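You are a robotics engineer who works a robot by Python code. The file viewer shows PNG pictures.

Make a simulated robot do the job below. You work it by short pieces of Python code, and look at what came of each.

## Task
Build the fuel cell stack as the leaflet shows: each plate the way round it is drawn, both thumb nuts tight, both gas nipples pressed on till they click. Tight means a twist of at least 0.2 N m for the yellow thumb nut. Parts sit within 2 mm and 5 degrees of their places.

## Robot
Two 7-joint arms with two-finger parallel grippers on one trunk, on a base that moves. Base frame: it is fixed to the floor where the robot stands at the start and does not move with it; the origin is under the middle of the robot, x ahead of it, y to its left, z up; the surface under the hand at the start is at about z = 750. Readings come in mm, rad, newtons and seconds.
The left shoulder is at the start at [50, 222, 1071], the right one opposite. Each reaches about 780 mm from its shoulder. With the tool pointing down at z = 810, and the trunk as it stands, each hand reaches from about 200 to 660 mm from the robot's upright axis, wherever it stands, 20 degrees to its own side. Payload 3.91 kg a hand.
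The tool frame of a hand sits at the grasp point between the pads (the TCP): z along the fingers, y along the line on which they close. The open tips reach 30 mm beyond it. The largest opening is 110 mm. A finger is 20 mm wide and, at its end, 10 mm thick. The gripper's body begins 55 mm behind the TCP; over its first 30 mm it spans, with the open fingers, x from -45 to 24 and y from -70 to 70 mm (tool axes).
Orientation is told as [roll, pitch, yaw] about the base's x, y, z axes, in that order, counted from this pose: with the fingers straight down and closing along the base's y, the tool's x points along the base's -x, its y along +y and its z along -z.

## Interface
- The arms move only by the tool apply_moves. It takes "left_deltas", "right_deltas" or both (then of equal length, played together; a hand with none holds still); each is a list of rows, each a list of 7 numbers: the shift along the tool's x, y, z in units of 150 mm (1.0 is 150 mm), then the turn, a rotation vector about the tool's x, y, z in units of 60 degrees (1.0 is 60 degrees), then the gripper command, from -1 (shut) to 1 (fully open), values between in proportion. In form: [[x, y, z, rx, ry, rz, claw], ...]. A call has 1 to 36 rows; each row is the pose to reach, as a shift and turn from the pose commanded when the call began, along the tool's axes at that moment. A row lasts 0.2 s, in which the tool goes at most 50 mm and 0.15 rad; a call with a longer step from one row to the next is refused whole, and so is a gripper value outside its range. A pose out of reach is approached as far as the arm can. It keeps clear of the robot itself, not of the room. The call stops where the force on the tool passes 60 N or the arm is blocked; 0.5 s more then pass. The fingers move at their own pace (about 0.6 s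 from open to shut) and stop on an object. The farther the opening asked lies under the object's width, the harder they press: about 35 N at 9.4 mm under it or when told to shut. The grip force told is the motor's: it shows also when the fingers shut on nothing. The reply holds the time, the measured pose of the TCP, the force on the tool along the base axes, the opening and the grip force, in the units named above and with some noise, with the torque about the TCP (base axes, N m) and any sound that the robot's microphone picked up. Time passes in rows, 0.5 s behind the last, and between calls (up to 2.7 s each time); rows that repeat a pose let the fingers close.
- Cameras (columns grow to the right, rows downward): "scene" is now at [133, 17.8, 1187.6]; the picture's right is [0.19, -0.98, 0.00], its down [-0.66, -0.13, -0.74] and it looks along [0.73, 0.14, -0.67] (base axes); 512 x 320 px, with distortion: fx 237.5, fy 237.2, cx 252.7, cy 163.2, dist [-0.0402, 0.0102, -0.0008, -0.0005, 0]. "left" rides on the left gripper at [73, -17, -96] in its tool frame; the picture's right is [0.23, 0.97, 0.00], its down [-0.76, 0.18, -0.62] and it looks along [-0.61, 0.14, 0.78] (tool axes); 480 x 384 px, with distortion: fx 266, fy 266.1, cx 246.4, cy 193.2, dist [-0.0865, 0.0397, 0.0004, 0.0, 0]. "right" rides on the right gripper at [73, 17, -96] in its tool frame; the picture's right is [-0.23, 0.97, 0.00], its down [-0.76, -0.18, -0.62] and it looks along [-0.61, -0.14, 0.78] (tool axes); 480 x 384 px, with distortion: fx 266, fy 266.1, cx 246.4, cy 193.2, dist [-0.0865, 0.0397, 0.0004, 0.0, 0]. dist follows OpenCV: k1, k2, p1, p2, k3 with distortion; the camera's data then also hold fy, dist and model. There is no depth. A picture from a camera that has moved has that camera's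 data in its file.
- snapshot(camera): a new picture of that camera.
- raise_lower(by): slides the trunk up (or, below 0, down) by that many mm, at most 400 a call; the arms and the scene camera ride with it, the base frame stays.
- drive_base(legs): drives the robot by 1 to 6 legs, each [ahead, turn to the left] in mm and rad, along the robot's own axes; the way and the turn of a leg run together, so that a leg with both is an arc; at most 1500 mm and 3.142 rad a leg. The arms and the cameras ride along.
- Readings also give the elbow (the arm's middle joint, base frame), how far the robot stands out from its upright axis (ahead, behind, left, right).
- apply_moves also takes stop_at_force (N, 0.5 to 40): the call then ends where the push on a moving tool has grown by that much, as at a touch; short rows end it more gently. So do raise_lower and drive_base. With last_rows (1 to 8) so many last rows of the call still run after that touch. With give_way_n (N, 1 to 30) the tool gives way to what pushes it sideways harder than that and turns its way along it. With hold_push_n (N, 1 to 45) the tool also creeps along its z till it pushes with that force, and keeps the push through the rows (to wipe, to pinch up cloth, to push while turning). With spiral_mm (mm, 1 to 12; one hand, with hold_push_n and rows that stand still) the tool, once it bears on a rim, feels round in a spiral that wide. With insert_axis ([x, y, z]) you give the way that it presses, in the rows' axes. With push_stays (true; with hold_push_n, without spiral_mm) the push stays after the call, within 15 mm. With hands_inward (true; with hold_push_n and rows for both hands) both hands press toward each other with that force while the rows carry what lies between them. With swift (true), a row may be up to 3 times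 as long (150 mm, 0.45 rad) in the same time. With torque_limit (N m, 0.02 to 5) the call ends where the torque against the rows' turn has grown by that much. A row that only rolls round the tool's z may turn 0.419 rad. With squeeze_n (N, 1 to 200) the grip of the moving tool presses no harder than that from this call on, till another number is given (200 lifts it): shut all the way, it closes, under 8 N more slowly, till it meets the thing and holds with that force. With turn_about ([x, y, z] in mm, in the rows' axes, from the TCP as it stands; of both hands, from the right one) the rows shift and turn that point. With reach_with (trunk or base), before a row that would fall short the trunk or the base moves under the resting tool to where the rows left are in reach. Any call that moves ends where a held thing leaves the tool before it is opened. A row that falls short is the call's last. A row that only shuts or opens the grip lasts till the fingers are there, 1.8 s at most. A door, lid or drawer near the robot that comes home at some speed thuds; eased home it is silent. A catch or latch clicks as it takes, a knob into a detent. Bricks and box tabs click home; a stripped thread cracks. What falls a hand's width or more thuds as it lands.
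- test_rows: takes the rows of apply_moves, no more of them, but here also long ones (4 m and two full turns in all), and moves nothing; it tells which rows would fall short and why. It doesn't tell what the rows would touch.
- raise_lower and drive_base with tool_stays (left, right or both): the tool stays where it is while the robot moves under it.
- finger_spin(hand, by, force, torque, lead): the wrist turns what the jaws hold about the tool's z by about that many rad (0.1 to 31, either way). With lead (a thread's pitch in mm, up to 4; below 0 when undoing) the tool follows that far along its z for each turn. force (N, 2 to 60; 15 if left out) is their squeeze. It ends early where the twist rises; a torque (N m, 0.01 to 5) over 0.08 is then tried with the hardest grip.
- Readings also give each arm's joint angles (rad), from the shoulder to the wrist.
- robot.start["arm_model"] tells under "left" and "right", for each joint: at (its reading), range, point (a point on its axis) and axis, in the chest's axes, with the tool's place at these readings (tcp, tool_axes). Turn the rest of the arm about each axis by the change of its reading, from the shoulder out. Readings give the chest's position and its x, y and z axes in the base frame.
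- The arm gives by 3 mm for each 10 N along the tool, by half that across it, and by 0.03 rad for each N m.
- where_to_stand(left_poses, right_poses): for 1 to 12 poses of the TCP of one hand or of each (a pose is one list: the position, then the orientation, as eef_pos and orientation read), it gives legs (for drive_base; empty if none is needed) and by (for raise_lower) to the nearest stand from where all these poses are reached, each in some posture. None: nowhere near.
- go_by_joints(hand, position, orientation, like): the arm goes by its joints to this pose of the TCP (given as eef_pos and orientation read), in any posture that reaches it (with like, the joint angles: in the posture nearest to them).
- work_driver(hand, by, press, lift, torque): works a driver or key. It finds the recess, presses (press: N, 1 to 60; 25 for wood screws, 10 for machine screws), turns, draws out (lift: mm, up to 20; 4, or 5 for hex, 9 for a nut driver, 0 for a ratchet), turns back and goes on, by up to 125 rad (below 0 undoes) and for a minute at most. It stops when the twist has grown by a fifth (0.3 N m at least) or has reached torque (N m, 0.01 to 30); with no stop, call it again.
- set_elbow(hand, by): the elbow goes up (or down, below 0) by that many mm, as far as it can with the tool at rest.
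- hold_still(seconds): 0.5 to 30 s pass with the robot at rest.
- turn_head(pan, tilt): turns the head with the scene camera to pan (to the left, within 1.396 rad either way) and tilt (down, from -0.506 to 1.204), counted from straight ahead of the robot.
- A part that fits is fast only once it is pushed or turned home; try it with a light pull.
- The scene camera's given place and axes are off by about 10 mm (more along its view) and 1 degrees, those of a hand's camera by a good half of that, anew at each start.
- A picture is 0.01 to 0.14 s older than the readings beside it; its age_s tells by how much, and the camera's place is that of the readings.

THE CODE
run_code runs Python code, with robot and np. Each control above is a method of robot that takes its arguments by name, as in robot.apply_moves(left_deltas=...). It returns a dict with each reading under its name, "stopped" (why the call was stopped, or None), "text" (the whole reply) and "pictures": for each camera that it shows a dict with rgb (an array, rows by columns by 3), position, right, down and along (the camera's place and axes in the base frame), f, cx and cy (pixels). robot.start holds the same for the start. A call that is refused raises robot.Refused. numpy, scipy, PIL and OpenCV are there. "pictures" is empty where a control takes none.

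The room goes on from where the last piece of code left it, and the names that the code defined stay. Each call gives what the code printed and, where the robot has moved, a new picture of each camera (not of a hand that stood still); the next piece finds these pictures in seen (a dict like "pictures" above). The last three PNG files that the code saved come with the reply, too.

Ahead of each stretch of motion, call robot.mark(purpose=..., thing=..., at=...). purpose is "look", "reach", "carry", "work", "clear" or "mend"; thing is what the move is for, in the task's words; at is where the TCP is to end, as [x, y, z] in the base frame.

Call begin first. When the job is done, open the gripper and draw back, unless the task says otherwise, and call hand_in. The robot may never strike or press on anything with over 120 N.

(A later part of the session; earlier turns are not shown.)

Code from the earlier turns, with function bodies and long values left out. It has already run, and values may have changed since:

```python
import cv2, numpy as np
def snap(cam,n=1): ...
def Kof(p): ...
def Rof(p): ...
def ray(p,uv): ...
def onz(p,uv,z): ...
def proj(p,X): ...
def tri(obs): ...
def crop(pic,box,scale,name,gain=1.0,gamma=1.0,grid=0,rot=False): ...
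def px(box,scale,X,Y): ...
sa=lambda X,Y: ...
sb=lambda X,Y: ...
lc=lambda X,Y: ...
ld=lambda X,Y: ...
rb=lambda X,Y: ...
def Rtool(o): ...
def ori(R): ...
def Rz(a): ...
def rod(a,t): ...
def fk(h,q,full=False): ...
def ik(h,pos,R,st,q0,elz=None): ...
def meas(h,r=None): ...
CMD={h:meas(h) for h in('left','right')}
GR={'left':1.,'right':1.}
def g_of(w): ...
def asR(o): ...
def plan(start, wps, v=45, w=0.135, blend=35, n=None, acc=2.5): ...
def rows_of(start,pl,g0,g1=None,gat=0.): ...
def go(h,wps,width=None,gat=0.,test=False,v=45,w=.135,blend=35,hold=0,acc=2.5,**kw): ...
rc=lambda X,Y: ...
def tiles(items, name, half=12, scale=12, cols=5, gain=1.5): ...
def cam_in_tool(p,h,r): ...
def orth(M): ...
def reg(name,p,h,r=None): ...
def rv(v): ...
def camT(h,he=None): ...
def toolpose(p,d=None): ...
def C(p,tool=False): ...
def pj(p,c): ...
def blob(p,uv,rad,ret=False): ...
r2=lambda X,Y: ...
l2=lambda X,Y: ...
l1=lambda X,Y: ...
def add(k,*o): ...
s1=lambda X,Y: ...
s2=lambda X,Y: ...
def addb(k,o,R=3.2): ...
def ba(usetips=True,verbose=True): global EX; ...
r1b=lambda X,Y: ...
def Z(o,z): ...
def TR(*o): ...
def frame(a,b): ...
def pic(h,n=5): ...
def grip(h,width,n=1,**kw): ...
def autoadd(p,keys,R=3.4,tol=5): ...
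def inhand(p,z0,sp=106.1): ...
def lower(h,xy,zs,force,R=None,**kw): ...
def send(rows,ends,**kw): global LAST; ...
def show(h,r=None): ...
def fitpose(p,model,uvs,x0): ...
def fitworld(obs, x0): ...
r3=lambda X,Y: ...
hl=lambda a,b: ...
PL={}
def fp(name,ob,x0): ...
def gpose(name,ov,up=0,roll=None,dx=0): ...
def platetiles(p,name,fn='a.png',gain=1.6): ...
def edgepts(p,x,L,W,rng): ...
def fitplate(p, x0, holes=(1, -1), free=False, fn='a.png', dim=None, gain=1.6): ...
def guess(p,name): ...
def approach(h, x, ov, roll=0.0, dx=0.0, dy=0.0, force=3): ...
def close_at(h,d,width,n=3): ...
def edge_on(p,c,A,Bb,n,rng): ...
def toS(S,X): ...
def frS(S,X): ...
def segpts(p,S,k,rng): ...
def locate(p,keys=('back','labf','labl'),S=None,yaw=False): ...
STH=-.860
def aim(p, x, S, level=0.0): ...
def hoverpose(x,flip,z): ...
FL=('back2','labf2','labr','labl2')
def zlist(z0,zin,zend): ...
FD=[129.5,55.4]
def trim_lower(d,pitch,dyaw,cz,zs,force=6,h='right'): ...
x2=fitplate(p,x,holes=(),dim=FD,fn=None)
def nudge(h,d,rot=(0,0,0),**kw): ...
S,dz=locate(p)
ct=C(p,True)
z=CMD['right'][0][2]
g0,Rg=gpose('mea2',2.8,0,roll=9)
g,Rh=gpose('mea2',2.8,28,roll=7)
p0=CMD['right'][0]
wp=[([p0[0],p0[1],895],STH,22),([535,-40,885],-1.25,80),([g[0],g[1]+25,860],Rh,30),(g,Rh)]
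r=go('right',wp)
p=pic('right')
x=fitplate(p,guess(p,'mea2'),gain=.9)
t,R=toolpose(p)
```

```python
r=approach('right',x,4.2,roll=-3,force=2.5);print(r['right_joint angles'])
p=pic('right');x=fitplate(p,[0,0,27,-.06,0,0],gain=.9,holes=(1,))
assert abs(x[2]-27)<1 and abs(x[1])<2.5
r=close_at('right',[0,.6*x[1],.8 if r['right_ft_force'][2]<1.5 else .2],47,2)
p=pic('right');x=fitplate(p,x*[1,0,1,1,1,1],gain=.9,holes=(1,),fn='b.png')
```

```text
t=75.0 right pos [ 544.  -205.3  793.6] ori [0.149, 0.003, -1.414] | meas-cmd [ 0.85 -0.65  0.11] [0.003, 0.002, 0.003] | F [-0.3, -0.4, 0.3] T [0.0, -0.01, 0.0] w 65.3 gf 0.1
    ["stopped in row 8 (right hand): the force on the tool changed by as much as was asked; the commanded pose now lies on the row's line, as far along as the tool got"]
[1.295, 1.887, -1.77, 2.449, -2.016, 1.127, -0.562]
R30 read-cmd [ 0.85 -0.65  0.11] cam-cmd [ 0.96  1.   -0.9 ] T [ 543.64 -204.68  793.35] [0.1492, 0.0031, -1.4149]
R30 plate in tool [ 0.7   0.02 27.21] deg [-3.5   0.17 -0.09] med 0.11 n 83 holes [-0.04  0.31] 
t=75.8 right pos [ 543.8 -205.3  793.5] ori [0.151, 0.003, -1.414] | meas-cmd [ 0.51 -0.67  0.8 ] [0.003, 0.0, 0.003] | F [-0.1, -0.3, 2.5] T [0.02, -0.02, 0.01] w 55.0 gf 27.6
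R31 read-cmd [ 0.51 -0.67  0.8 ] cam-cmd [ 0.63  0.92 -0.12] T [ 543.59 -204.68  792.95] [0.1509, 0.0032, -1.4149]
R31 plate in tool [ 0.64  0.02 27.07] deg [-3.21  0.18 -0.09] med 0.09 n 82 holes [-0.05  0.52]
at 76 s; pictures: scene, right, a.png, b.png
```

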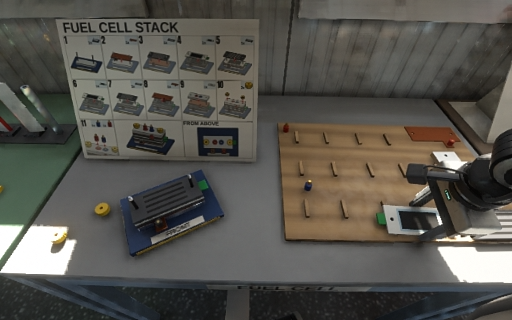

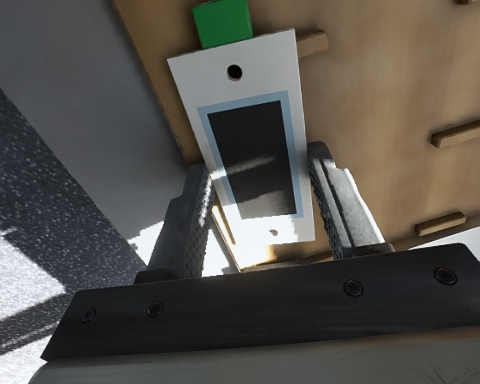

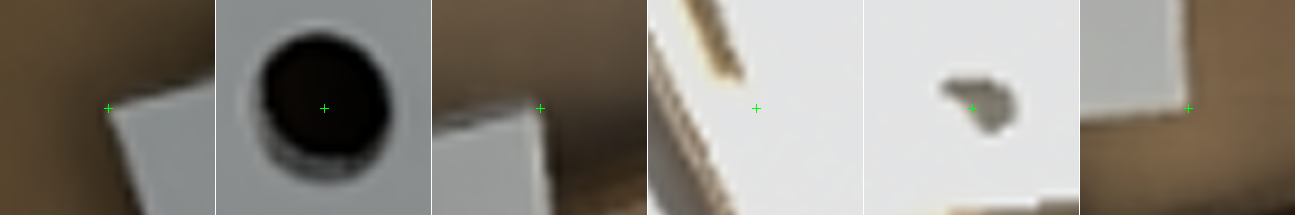

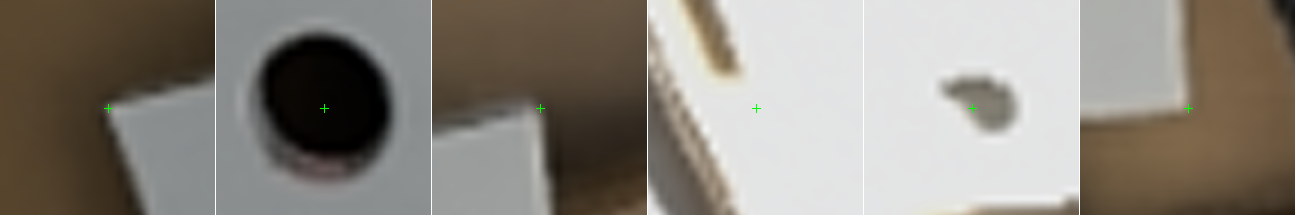

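```python
SC=np.array([473.3,279.4])
hp,Rw=hoverpose(x,True,871)
robot.mark(purpose='carry',thing='second membrane plate',at=[hp[0],hp[1],829])
p0,Ra=CMD['right']
wp=[(p0+[3,2,30],[.06,0,-1.41],14),([545,-40,880],-2.1,60),([hp[0]+5,hp[1]-22,895],Rw,20),(hp,Rw)]
go('right',wp,test=True)
r=go('right',wp);print(r['right_joint angles'])
p=pic('right');x=fitplate(p,x,gain=1.)
S,dz=locate(p,FL);xy,Rn=aim(p,x,S,level=1)
assert np.linalg.norm(xy-CMD['right'][0][:2])<3.5
r=lower('right',xy,[869,866.5,864,861.5,859.5],5,R=Rn)
def holecheck(x,keys=('back','labf','labl'),gain=1.5):
    p=pic('right');S,dz=locate(p,keys);aim(p,x,S,level=1)
    ct=C(p,True);t,R=toolpose(p);it=[]
    for s,n in((1,'near'),(-1,'far')):
        hw=t+R@(x[:3]+rv(x[3:])@[53*s,0,0]);it.append((p,proj(C(p),[hw[0],hw[1],833+dz]),n+' tip should be'));print(n,hw)
    tiles(it,'b.png',half=14,scale=22,cols=2,gain=gain);return p
p=holecheck(x,FL,1.2)
```

```text
24 every row is in reach
t=81.0 right pos [472.3 279.2 873.4] ori [-0.056, -0.003, 2.279] | meas-cmd [0.56 0.29 2.4 ] [0.002, 0.002, -0.001] | F [-0.2, -1.1, -0.7] T [0.0, 0.01, 0.01] w 55.0 gf 28.2
[1.52, 0.037, -1.541, 1.513, -1.676, 1.573, 2.84]
R32 read-cmd [0.56 0.29 2.4 ] cam-cmd [1.01 0.43 1.25] T [472.14 279.1  872.09] [-0.0562, -0.0036, 2.2792]
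R32 plate in tool [ 1.24 -0.07 26.85] deg [-3.74  0.17 -0.08] med 0.15 n 87 holes [-0.03  0.07  0.06 -0.04] 
R32 stack [473.35 280.81] -0.8597 dz -1.23 {'back2': 14, 'labf2': 30, 'labr': 8, 'labl2': 4} med 0.14
shift [-1.03  1.32] turn [0.0055, -0.0073, 0.0011]
t=82.5 right pos [469.5 279.6 860.5] ori [-0.066, -0.002, 2.281] | meas-cmd [-1.22 -0.63  1.  ] [0.002, 0.001, -0.0] | F [0.3, 0.5, -0.7] T [0.0, 0.0, 0.03] w 55.0 gf 28.1
R33 read-cmd [-1.22 -0.63  1.  ] cam-cmd [ 0.39 -0.32  0.37] T [470.37 279.94 859.92] [-0.0661, -0.0008, 2.2809]
R33 stack [473.75 280.65] -0.8626 dz -0.48 {'back2': 14, 'labf2': 30, 'labr': 8, 'labl2': 4} med 0.05
shift [1.14 0.31] turn [0.0012, 0.002, -0.0006]
near [507.16 240.07 833.25]
far [437.96 320.36 833.01]
at 83 s; pictures: scene, right, a.png, b.png
```

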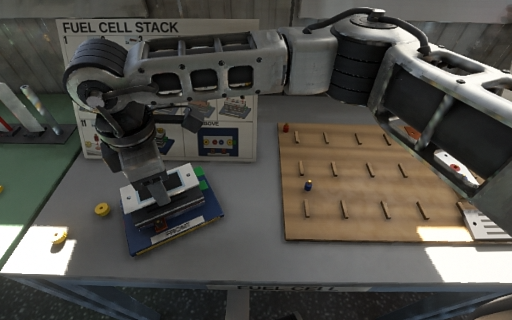

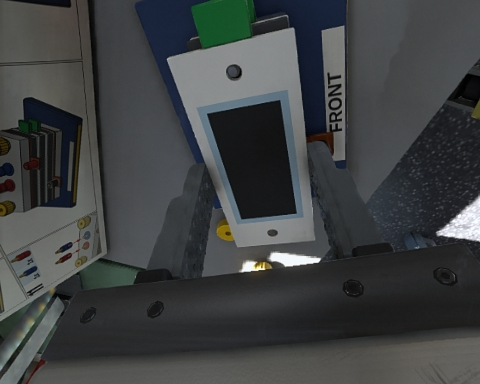

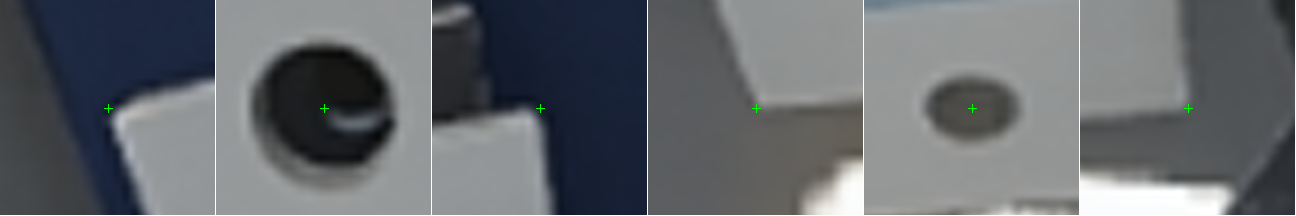

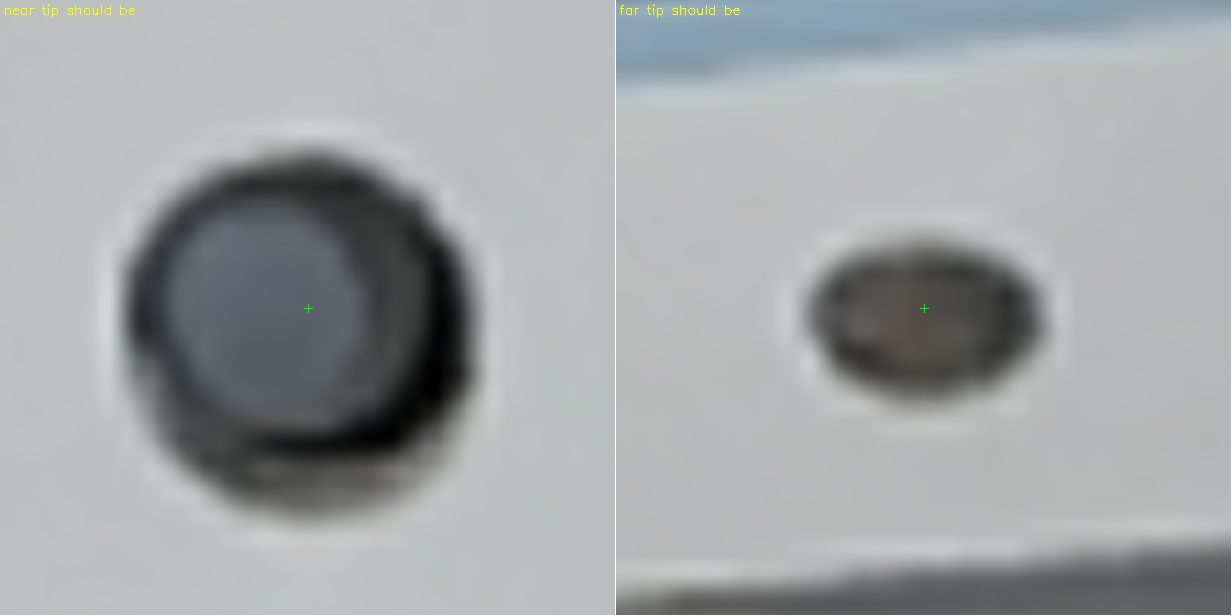

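```python
z=CMD['right'][0][2]
r=trim_lower([.35,-.75,0],0,.001,29,[z-1,z-2.5,z-4.2,z-6.2,z-9]+zlist(z-9,846,825.5),force=6)
assert r['right_eef_pos'][2]<832.5
robot.mark(purpose='clear',thing='second membrane plate',at=[472,279,890])
r=grip('right',66);CMD['right']=meas('right')
p=pic('right');x=fitplate(p,x+[0,0,2,0,0,0],holes=(),fn=None);t,R=toolpose(p);print('placed',t+R@x[:3],np.degrees(ori(R@rv(x[3:]))))
crop(p,(100,0,400,280),3,'c.png',gain=1.3,grid=20)
g0,Rg=gpose('fp3',3.2,0,roll=12.5);g,Rh=gpose('fp3',3.2,28,roll=12.5)
p0=CMD['right'][0]
wp=[([p0[0],p0[1],895],STH-np.pi+.1,22),([545,-60,890],-2.3,90),([g[0],g[1]+35,862],Rh,35),(g,Rh)]
go('right',wp+[(g0,Rg)],test=True)
```

```text
t=86.1 right pos [471.1 278.7 831.8] ori [-0.064, -0.002, 2.281] | meas-cmd [0. 0. 0.] [0.001, 0.003, -0.001] | F [0.2, -1.1, 0.5] T [-0.03, -0.01, -0.02] w 55.0 gf 27.8
    ["stopped in row 15 (right hand): the force on the tool changed by as much as was asked; the commanded pose now lies on the row's line, as far along as the tool got"]
t=86.6 right pos [471.1 278.7 831.8] ori [-0.064, -0.002, 2.281] | meas-cmd [0. 0. 0.] [0.001, 0.003, -0.001] | F [0.6, 0.1, 1.0] T [0.01, -0.01, 0.06] w 66.0 gf 0.0
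R34 read-cmd [0. 0. 0.] cam-cmd [ 0.87  2.49 -1.46] T [471.27 279.2  831.51] [-0.0641, -0.002, 2.2796]
R34 plate in tool [ 1.37  0.05 29.39] deg [-3.95  0.07 -0.1 ] med 0.08 n 87 holes [] 
placed [473.52 279.4  802.17] [  0.27  -0.04 130.71]
25 every row is in reach
at 87 s; pictures: scene, right, c.png
```

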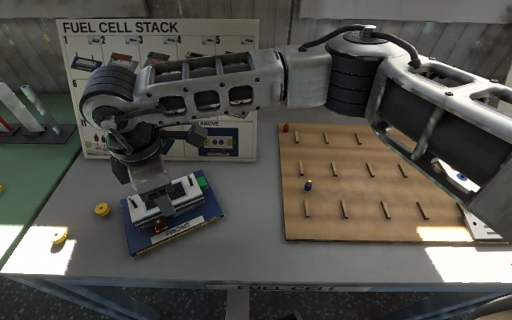

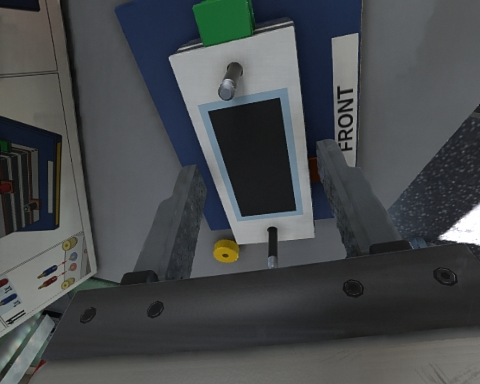

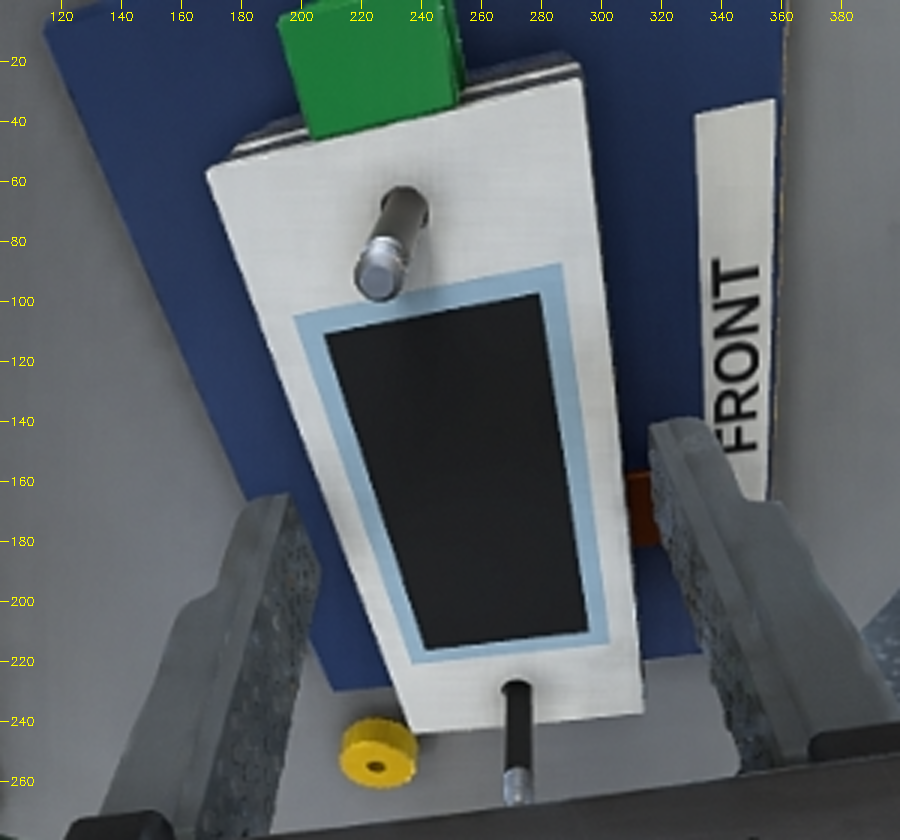

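```python
robot.mark(purpose='reach',thing='third flow plate',at=list(g0))
r=go('right',wp);print(r['right_joint angles'],r['right_elbow'],r['chest position'])
p=pic('right');x=fitplate(p,guess(p,'fp3'),gain=.9,dim=FD);crop(p,(60,0,440,280),3,'b.png',gain=1.,gamma=1.2,grid=20)
t,R=toolpose(p);print(t+R@x[:3],np.degrees(ori(R@rv(x[3:]))))
```

```text
t=92.1 right pos [ 564.2 -360.8  824.3] ori [0.217, -0.002, -1.345] | meas-cmd [0.66 1.31 1.45] [-0.002, 0.001, 0.005] | F [0.8, 0.4, 0.1] T [0.01, 0.0, -0.01] w 66.0 gf 0.1
[1.456, 2.299, -1.761, 2.15, -1.695, 1.084, -1.424] [258.7, -449.0, 1088.2] [153.5, 16.9, 1070.8]
R35 read-cmd [0.66 1.31 1.45] cam-cmd [0.89 2.82 0.26] T [ 563.95 -361.09  823.41] [0.2171, -0.0009, -1.3463]
R35 plate in tool [-0.89 -3.07 56.85] deg [ 0.4  -2.03 -0.55] med 0.15 n 86 holes [-2.47 -0.02 -0.93  0.17] 
[ 573.18 -359.94  767.23] [ 12.03  -2.15 -77.03]
at 92 s; pictures: scene, right, a.png, b.png
```

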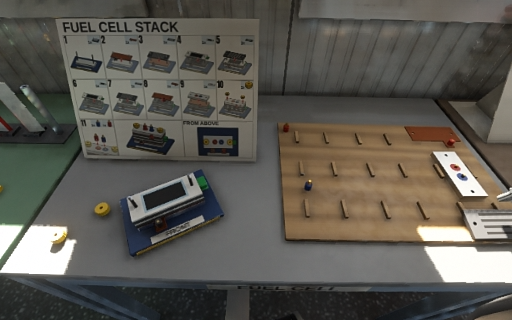

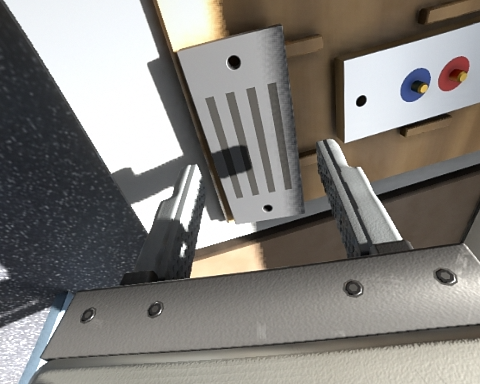

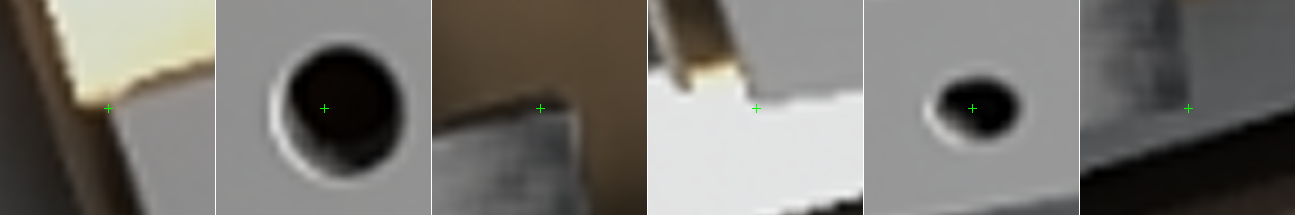

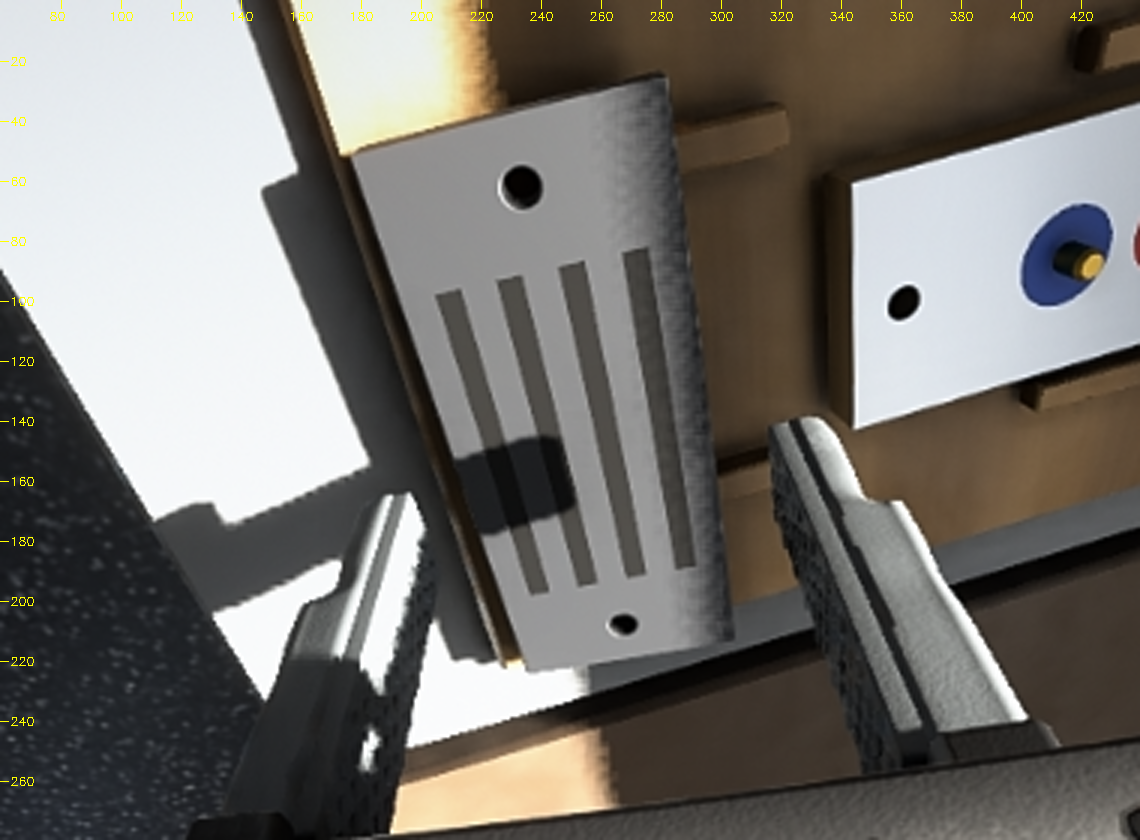

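```python
MM=[[64.7,-27.7,0],[64.7,27.7,0],[-64.7,27.7,0],[-64.7,-27.7,0],[53,0,0],[-53,0,0]]
x,e=fitpose(p,MM,[px((60,0),3,*a) for a in[(355,157),(668,79),(735,638),(527,671),(520,188),(622,625)]],x);print(x[:3],np.degrees(x[3:]),e)
print(t+R@x[:3],np.degrees(ori(R@rv(x[3:]))))
assert e<.6 and abs(np.degrees(x[3]))<2
r=approach('right',x,3.4,roll=0,force=2.5)
p=pic('right');x=fitplate(p,[0,0,26.5,0,0,0],dim=FD,gain=.9);crop(p,(100,0,400,280),3,'c.png',gain=1.,grid=20)
```

```text
[-0.89 -2.35 55.66] [ 0.53 -0.23  0.16] 0.3798780866833551
[ 573.61 -359.84  768.55] [ 11.92  -0.24 -77.34]
t=94.0 right pos [ 567.6 -360.8  794.5] ori [0.207, 0.0, -1.356] | meas-cmd [-0.26  1.23  0.49] [-0.0, 0.002, -0.003] | F [-0.1, 0.3, 1.2] T [0.01, 0.04, 0.0] w 66.0 gf 0.0
R36 read-cmd [-0.26  1.23  0.49] cam-cmd [0.53 1.52 0.17] T [ 567.88 -361.29  794.22] [0.2078, -0.0007, -1.3556]
R36 plate in tool [ 0.71 -0.3  25.45] deg [ 0.06 -0.53 -0.73] med 0.11 n 85 holes [-1.61  0.04 -0.97  0.48]
at 94 s; pictures: scene, right, a.png, c.png
```

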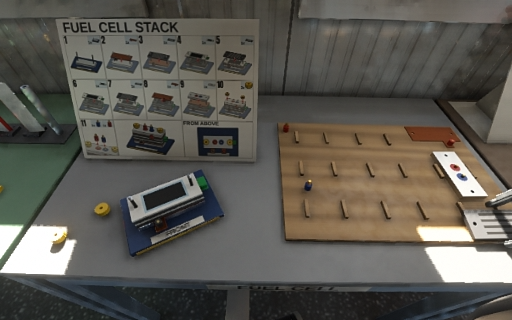

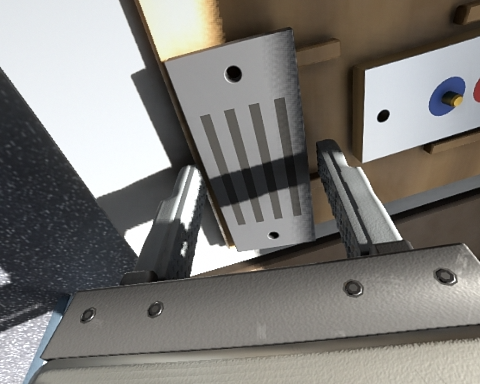

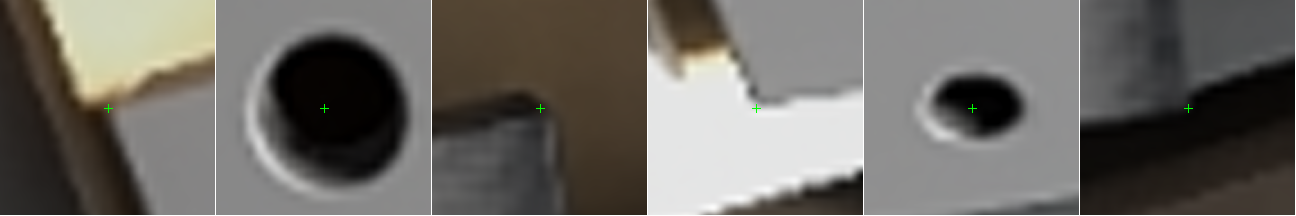

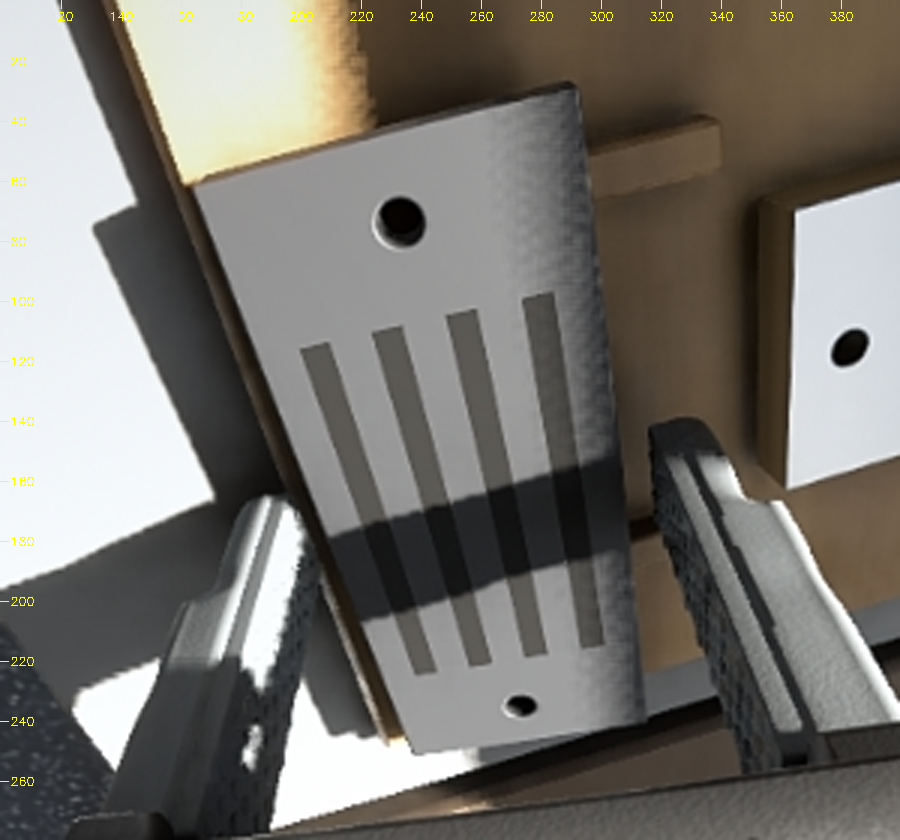

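```python
r=close_at('right',[0,0,-.4],46,2)
assert 53<r['right_width']<57
p=pic('right');x=fitplate(p,x,dim=FD,gain=.9,holes=(),fn=None)
SC=np.array([473.9,279.0])
x0=np.array([.4,0,26,0,0,np.radians(-.25)])
hp,Rw=hoverpose(x0,False,873)
robot.mark(purpose='carry',thing='third flow plate',at=[hp[0],hp[1],836])
p0,Ra=CMD['right']
wp=[(p0+[0,0,32],[.15,0,-1.35],15),([560,-120,885],-1.2,70),([hp[0]+6,hp[1]-25,897],Rw,22),(hp,Rw)]
go('right',wp,test=True)
r=go('right',wp)
p=pic('right');x=fitplate(p,x0,dim=FD);crop(p,(100,0,400,280),3,'c.png',gain=1.5,grid=20)
# compare with the second flow plate's grooves for an unbiased shift
def shift_vs(pa,pb,box):
    x0_,y0_,x1_,y1_=box;A=pa['rgbf'][y0_:y1_,x0_:x1_].mean(2).astype(np.float32);B=pb['rgbf'][y0_:y1_,x0_:x1_].mean(2).astype(np.float32)
    _,W=cv2.findTransformECC(A,B,np.eye(2,3,dtype=np.float32),cv2.MOTION_TRANSLATION,(3,100,1e-5),None,1);return W[:,2]
print(shift_vs(R23,p,(197,90,290,125)),shift_vs(R23,p,(232,205,305,229)))
S,dz=locate(p);xy,Rn=aim(p,x,S,level=.3)
```

```text
t=94.9 right pos [ 567.8 -360.7  794.2] ori [0.205, 0.0, -1.356] | meas-cmd [ 0.02  1.35 -0.21] [-0.001, 0.004, -0.003] | F [0.6, 0.2, 0.9] T [-0.04, 0.04, -0.01] w 55.0 gf 32.1
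R37 read-cmd [ 0.02  1.35 -0.21] cam-cmd [ 0.71  1.6  -0.56] T [ 567.93 -361.26  794.22] [0.2061, -0.0011, -1.3557]
R37 plate in tool [ 0.83  0.11 24.69] deg [ 0.2   0.14 -0.4 ] med 0.16 n 84 holes [] 
18 every row is in reach
t=98.9 right pos [473.7 281.4 872.3] ori [0.001, 0.002, -0.866] | meas-cmd [-0.46  2.7  -0.7 ] [0.002, 0.001, -0.002] | F [-0.7, 0.8, -1.1] T [-0.01, 0.01, 0.02] w 55.0 gf 32.5
R38 read-cmd [-0.46  2.7  -0.7 ] cam-cmd [ 0.09  3.11 -0.82] T [474.02 280.26 872.59] [0.0007, 0.0014, -0.8661]
R38 plate in tool [ 1.86  0.15 24.06] deg [ 0.61  0.06 -0.48] med 0.19 n 86 holes [-1.66 -3.12  0.04 -0.07] 
[-0.46 -0.96] [-0.1  -0.24]
R38 stack [474.26 278.76] -0.8595 dz 0.55 {'back': 23, 'labf': 12, 'labl': 4} med 0.11
shift [ 1.26 -3.07] turn [0.0003, -0.003, -0.0023]
at 99 s; pictures: scene, right, a.png, c.png
```

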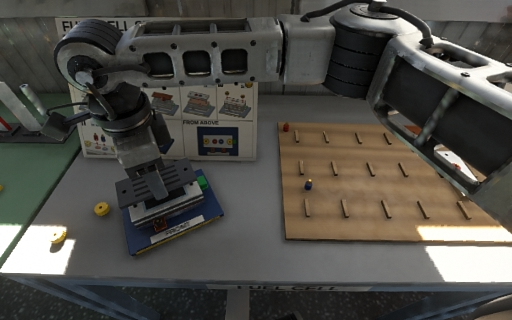

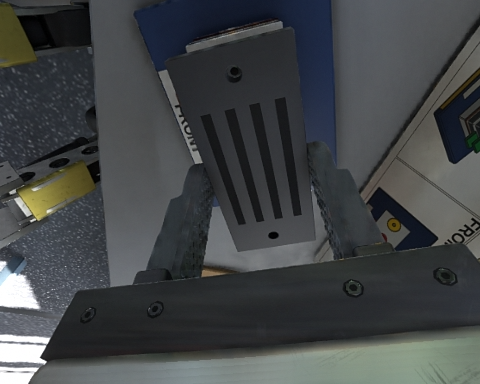

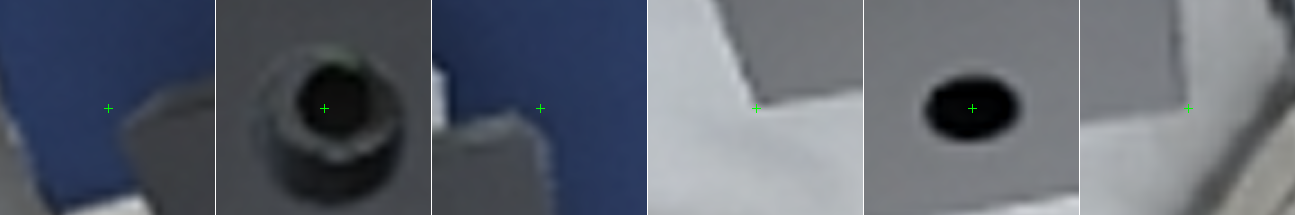

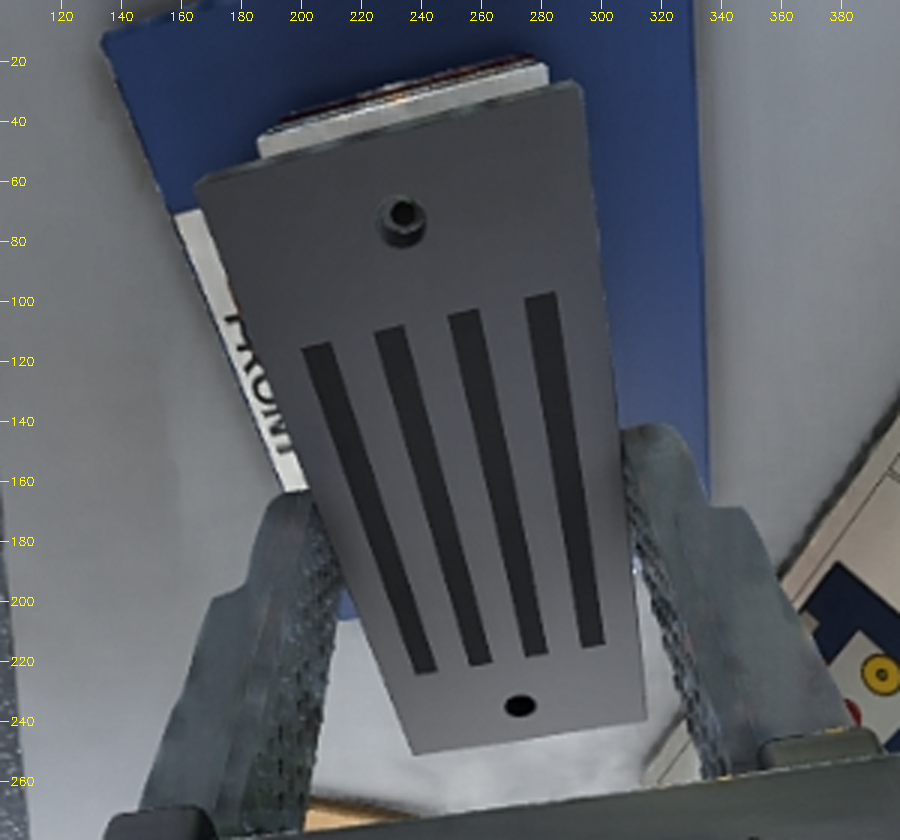

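```python
x=np.array([.35,0,25.4,.003,0,np.radians(-.25)]);xy,Rn=aim(R38,x,S,level=.3)
r=lower('right',xy,[871,868.5,866,863.5,861.5,860.2],5,R=Rn)
p=holecheck(x)
```

```text
shift [ 0.45 -1.79] turn [-0.001, -0.001, 0.0017]
t=100.5 right pos [475.1 275.9 859.2] ori [0.001, 0.002, -0.866] | meas-cmd [ 0.49 -1.01 -1.  ] [0.003, 0.002, -0.003] | F [-1.5, 0.0, -0.7] T [0.01, 0.0, 0.02] w 55.0 gf 32.8
R39 read-cmd [ 0.49 -1.01 -1.  ] cam-cmd [ 0.77  2.   -2.62] T [474.94 276.96 859.33] [0.0012, 0.0015, -0.8663]
R39 stack [473.55 277.67] -0.8595 dz 0.47 {'back': 22, 'labf': 12, 'labl': 4} med 0.1
shift [-1.22  0.39] turn [-0.0, -0.0023, 0.0019]
near [440.2  317.5  834.01]
far [509.21 237.04 833.85]
at 101 s; pictures: scene, right, b.png
```

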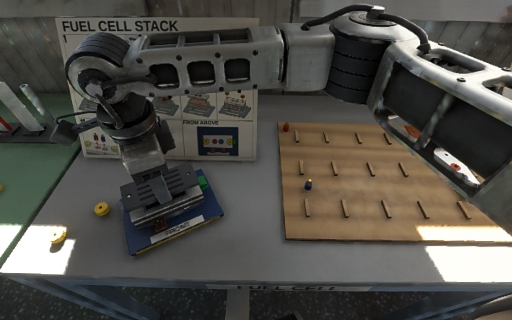

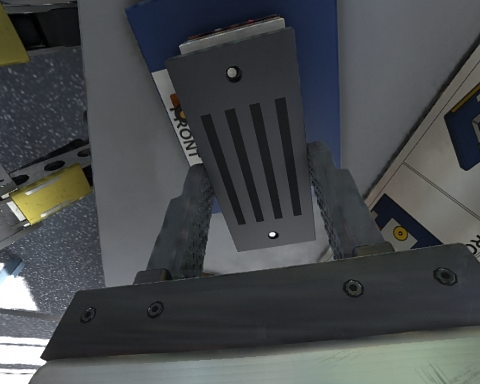

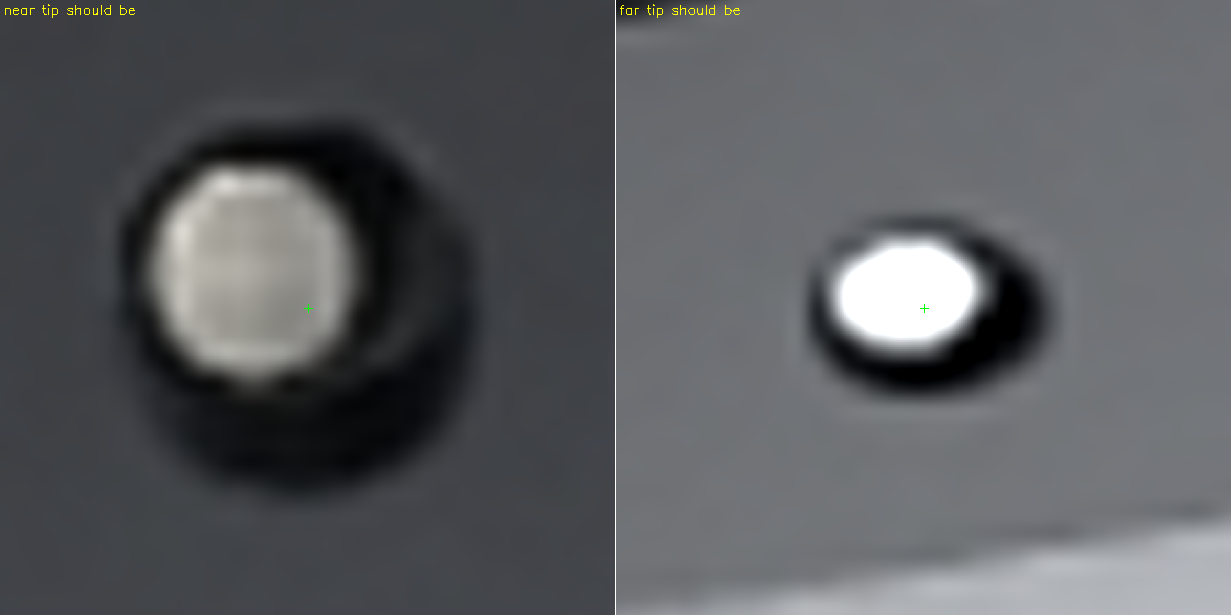

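```python
z=CMD['right'][0][2]
r=trim_lower([.95,-.68,0],0,.001,29,[z-.3,z-1.2,z-2.5,z-4.2,z-6.2,z-9]+zlist(z-9,846,833),force=6)
assert r['right_eef_pos'][2]<838.5
robot.mark(purpose='clear',thing='third flow plate',at=[474,279,890])
r=grip('right',70);CMD['right']=meas('right')
p=pic('right');x=fitplate(p,x,holes=(),dim=FD,fn=None);t,R=toolpose(p);print('placed',t+R@x[:3],np.degrees(ori(R@rv(x[3:]))))
crop(p,(100,0,400,280),3,'c.png',gain=1.5,grid=20)
PL['cuR']=(PL['cuR'][0]+[-2,.5,.8],PL['cuR'][1])
g0,Rg=gpose('cuR',2.5,0,roll=0);g,Rh=gpose('cuR',2.5,34,roll=0)
p0=CMD['right'][0]
wp=[([p0[0],p0[1],895],STH,22),([600,60,890],-1.0,90),([g[0]-20,g[1]+30,865],Rh,35),(g,Rh)]
go('right',wp+[(g0,Rg)],test=True)
```

```text
t=102.1 right pos [475.4 279.1 857.4] ori [0.001, -0.001, -0.863] | meas-cmd [0. 0. 0.] [0.001, -0.0, -0.001] | F [-0.1, -0.2, 0.4] T [0.05, 0.02, 0.0] w 55.0 gf 32.9
    ["stopped in row 6 (right hand): the force on the tool changed by as much as was asked; the commanded pose now lies on the row's line, as far along as the tool got"]
Traceback (most recent call last):
  File "code60", line 4, in <module>
    assert r['right_eef_pos'][2]<838.5
           ^^^^^^^^^^^^^^^^^^^^^^^^^^^
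AssertionError
at 102 s; pictures: scene
```

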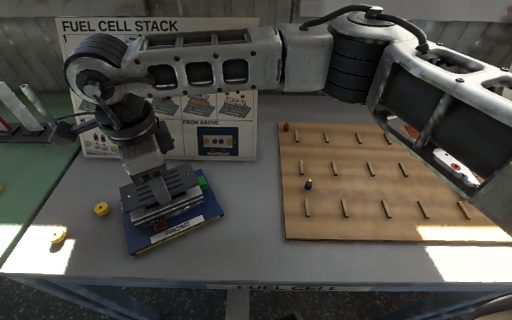

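```python
p=holecheck(x);print(shift_vs(R39,p,(197,90,290,125)),shift_vs(R39,p,(232,205,305,229)))
```

```text
R40 read-cmd [0. 0. 0.] cam-cmd [-1.05  1.17  0.51] T [475.19 279.33 857.5 ] [0.0002, -0.0007, -0.8625]
R40 stack [475.11 279.55] -0.8596 dz -0.66 {'back': 23, 'labf': 12, 'labl': 4} med 0.1
shift [ 0.08 -0.11] turn [0.0023, -0.0017, -0.0019]
near [440.32 319.69 832.07]
far [509.63 239.49 832.14]
[ 0.02 -0.  ] [0.01 0.01]
at 102 s; pictures: b.png
```

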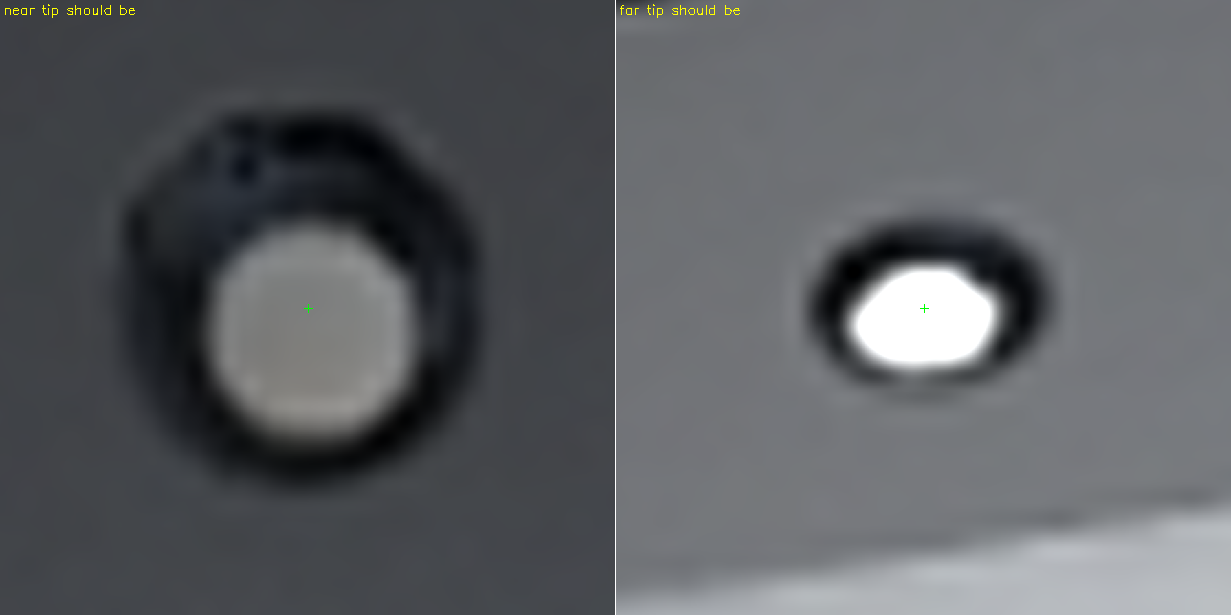

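```python
z=CMD['right'][0][2]
r=trim_lower([-.5,.05,0],0,-.001,29,[z+.3,z,z-1,z-2.2,z-3.8,z-6,z-8.5]+zlist(z-8.5,844,833),force=6)
assert r['right_eef_pos'][2]<838.5
robot.mark(purpose='clear',thing='third flow plate',at=[474,279,890])
r=grip('right',70);CMD['right']=meas('right')
p=pic('right');x=fitplate(p,x,holes=(),dim=FD,fn=None);t,R=toolpose(p);print('placed',t+R@x[:3],np.degrees(ori(R@rv(x[3:]))))
crop(p,(100,0,400,280),3,'c.png',gain=1.5,grid=20)
PL['cuR']=(PL['cuR'][0]+[-2,.5,.8],PL['cuR'][1])
g0,Rg=gpose('cuR',2.5,0,roll=0);g,Rh=gpose('cuR',2.5,34,roll=0)
p0=CMD['right'][0]
wp=[([p0[0],p0[1],895],STH,22),([600,60,890],-1.0,90),([g[0]-20,g[1]+30,865],Rh,35),(g,Rh)]
go('right',wp+[(g0,Rg)],test=True)
```

```text
t=103.7 right pos [475.4 279.  857.4] ori [0.001, -0.001, -0.863] | meas-cmd [0. 0. 0.] [0.001, -0.0, -0.0] | F [-0.3, -0.5, 0.3] T [0.0, -0.02, 0.01] w 55.0 gf 33.1
    ["stopped in row 6 (right hand): the force on the tool changed by as much as was asked; the commanded pose now lies on the row's line, as far along as the tool got"]
Traceback (most recent call last):
  File "code62", line 4, in <module>
    assert r['right_eef_pos'][2]<838.5
           ^^^^^^^^^^^^^^^^^^^^^^^^^^^
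AssertionError
at 104 s; pictures: scene
```

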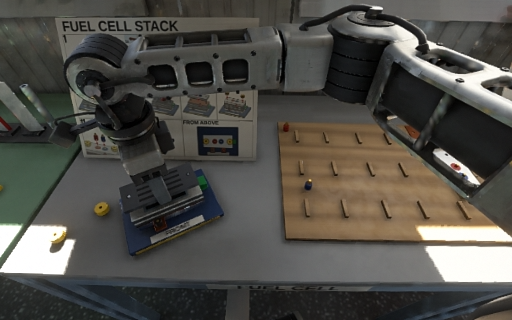

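```python
r=nudge('right',[-.5,0,-1.0])
p=holecheck(x)
```

```text
t=104.0 right pos [475.4 279.  857.5] ori [-0.001, -0.001, -0.863] | meas-cmd [-0.32  0.38 -0.9 ] [-0.0, 0.001, -0.0] | F [0.1, -0.8, -1.5] T [0.02, -0.03, 0.02] w 55.0 gf 32.9
R41 read-cmd [-0.32  0.38 -0.9 ] cam-cmd [-1.33  1.56 -0.35] T [475.35 279.07 858.02] [-0.0009, -0.0008, -0.8628]
R41 stack [475.23 279.39] -0.8597 dz 0.06 {'back': 23, 'labf': 12, 'labl': 4} med 0.11
shift [0.04 0.  ] turn [0.0032, -0.0024, -0.0015]
near [440.47 319.41 832.57]
far [509.76 239.19 832.66]
at 104 s; pictures: scene, b.png
```

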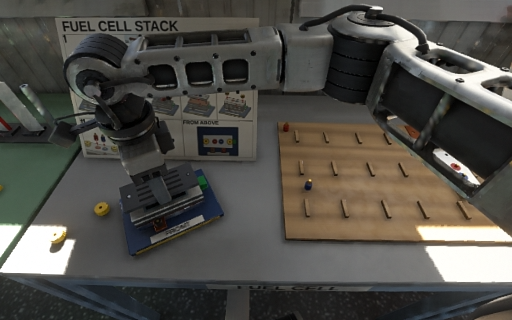

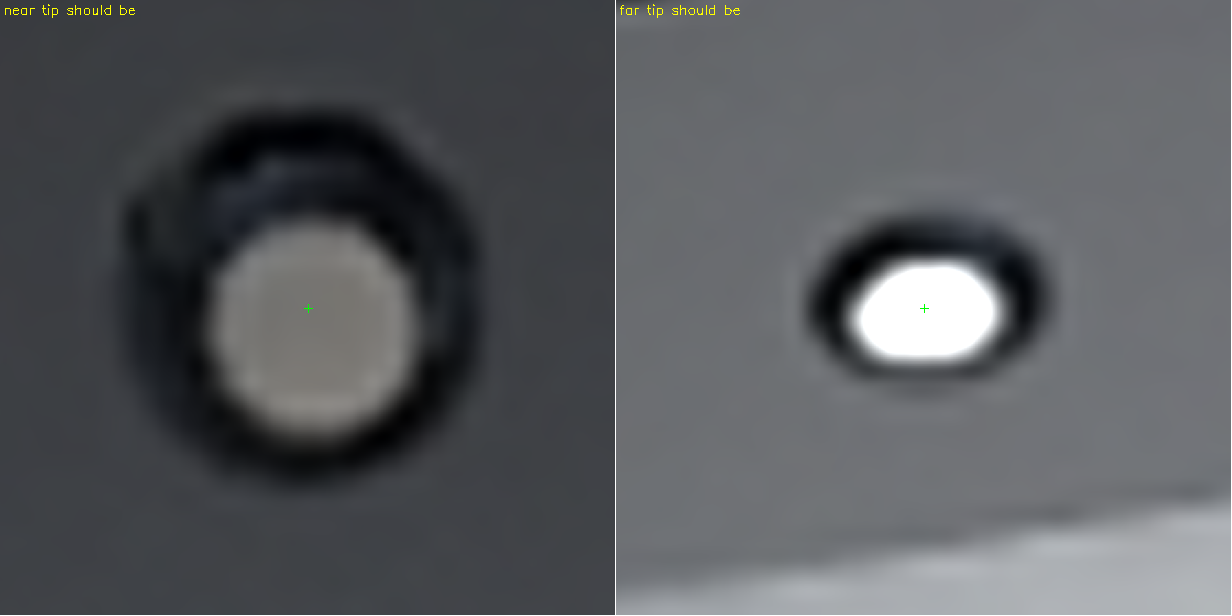

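```python
r=nudge('right',[-.6,0,-.4])
p=holecheck(x)
```

```text
t=104.5 right pos [475.5 278.3 858.3] ori [-0.001, -0.001, -0.863] | meas-cmd [-0.61  0.13 -0.5 ] [-0.0, 0.001, -0.0] | F [-0.6, -0.5, -1.1] T [0.0, 0.01, -0.05] w 55.0 gf 32.7
R42 read-cmd [-0.61  0.13 -0.5 ] cam-cmd [-1.59  2.11 -1.24] T [475.58 278.64 858.38] [-0.0008, -0.0009, -0.8628]
R42 stack [474.95 278.68] -0.8597 dz -0.73 {'back': 23, 'labf': 12, 'labl': 4} med 0.1
shift [-0.47 -0.28] turn [0.0032, -0.0023, -0.0016]
near [440.71 318.98 832.93]
far [510.   238.76 833.03]
at 104 s; pictures: scene, b.png
```

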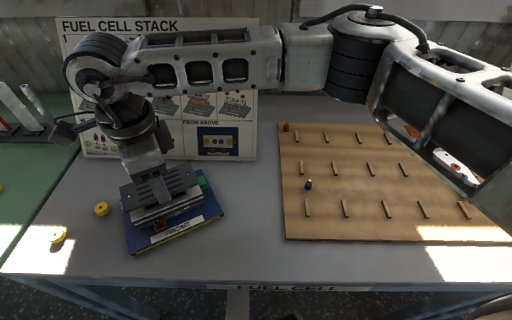

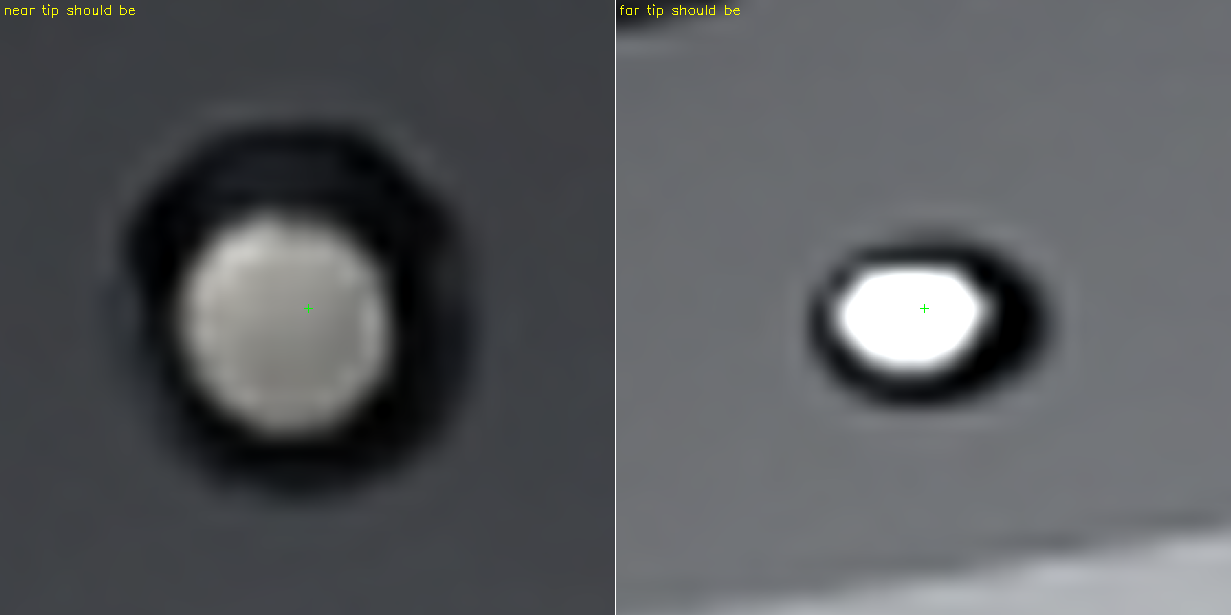

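```python
z=CMD['right'][0][2]
r=trim_lower([-.25,-.15,0],0,-.001,29,[z-1,z-2.2,z-3.7,z-5.7,z-8.5]+zlist(z-8.5,845,833),force=8)
assert r['right_eef_pos'][2]<838.5
robot.mark(purpose='clear',thing='third flow plate',at=[474,279,890])
r=grip('right',70);CMD['right']=meas('right')
p=pic('right');x=fitplate(p,x,holes=(),dim=FD,fn=None);t,R=toolpose(p);print('placed',t+R@x[:3],np.degrees(ori(R@rv(x[3:]))))
crop(p,(100,0,400,280),3,'c.png',gain=1.5,grid=20)
PL['cuR']=(PL['cuR'][0]+[-2,.5,.8],PL['cuR'][1])
g0,Rg=gpose('cuR',2.5,0,roll=0);g,Rh=gpose('cuR',2.5,34,roll=0)
p0=CMD['right'][0]
wp=[([p0[0],p0[1],895],STH,22),([600,60,890],-1.0,90),([g[0]-20,g[1]+30,865],Rh,35),(g,Rh)]
go('right',wp+[(g0,Rg)],test=True)
```

```text
t=106.0 right pos [475.2 277.1 857.8] ori [0.001, -0.001, -0.863] | meas-cmd [0. 0. 0.] [0.001, -0.0, 0.001] | F [0.2, -0.6, 0.1] T [0.03, 0.01, -0.02] w 55.0 gf 32.7
    ["stopped in row 5 (right hand): the force on the tool changed by as much as was asked; the commanded pose now lies on the row's line, as far along as the tool got"]
Traceback (most recent call last):
  File "code65", line 4, in <module>
    assert r['right_eef_pos'][2]<838.5
           ^^^^^^^^^^^^^^^^^^^^^^^^^^^
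AssertionError
at 106 s; pictures: scene
```

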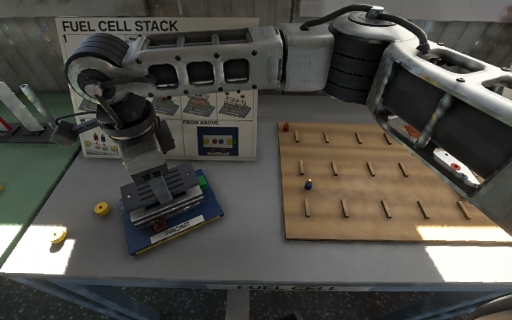

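```python
p=holecheck(x);print(shift_vs(R39,p,(197,90,290,125)),shift_vs(R39,p,(232,205,305,229)))
ct=C(p,True);un=proj(ct,[53.2,-.3,25.5]);uf=proj(ct,[-52.8,.2,25.3])
qs=[R25,R26,R27,R40,R42,p]
tiles([(q,un,q['name']) for q in qs]+[(q,uf,q['name']) for q in qs],'a.png',half=11,scale=11,cols=6,gain=2.2)
```

```text
R43 read-cmd [0. 0. 0.] cam-cmd [-0.86  2.42  0.04] T [475.03 277.58 857.81] [0.0002, -0.0003, -0.8631]
R43 stack [473.9  278.56] -0.8597 dz -0.15 {'back': 22, 'labf': 12, 'labl': 4} med 0.11
shift [-0.96  0.66] turn [0.002, -0.0019, -0.0012]
near [440.18 317.97 832.39]
far [509.44 237.72 832.42]
[ 0.03 -0.02] [-0.  0.]
at 106 s; pictures: b.png, a.png
```

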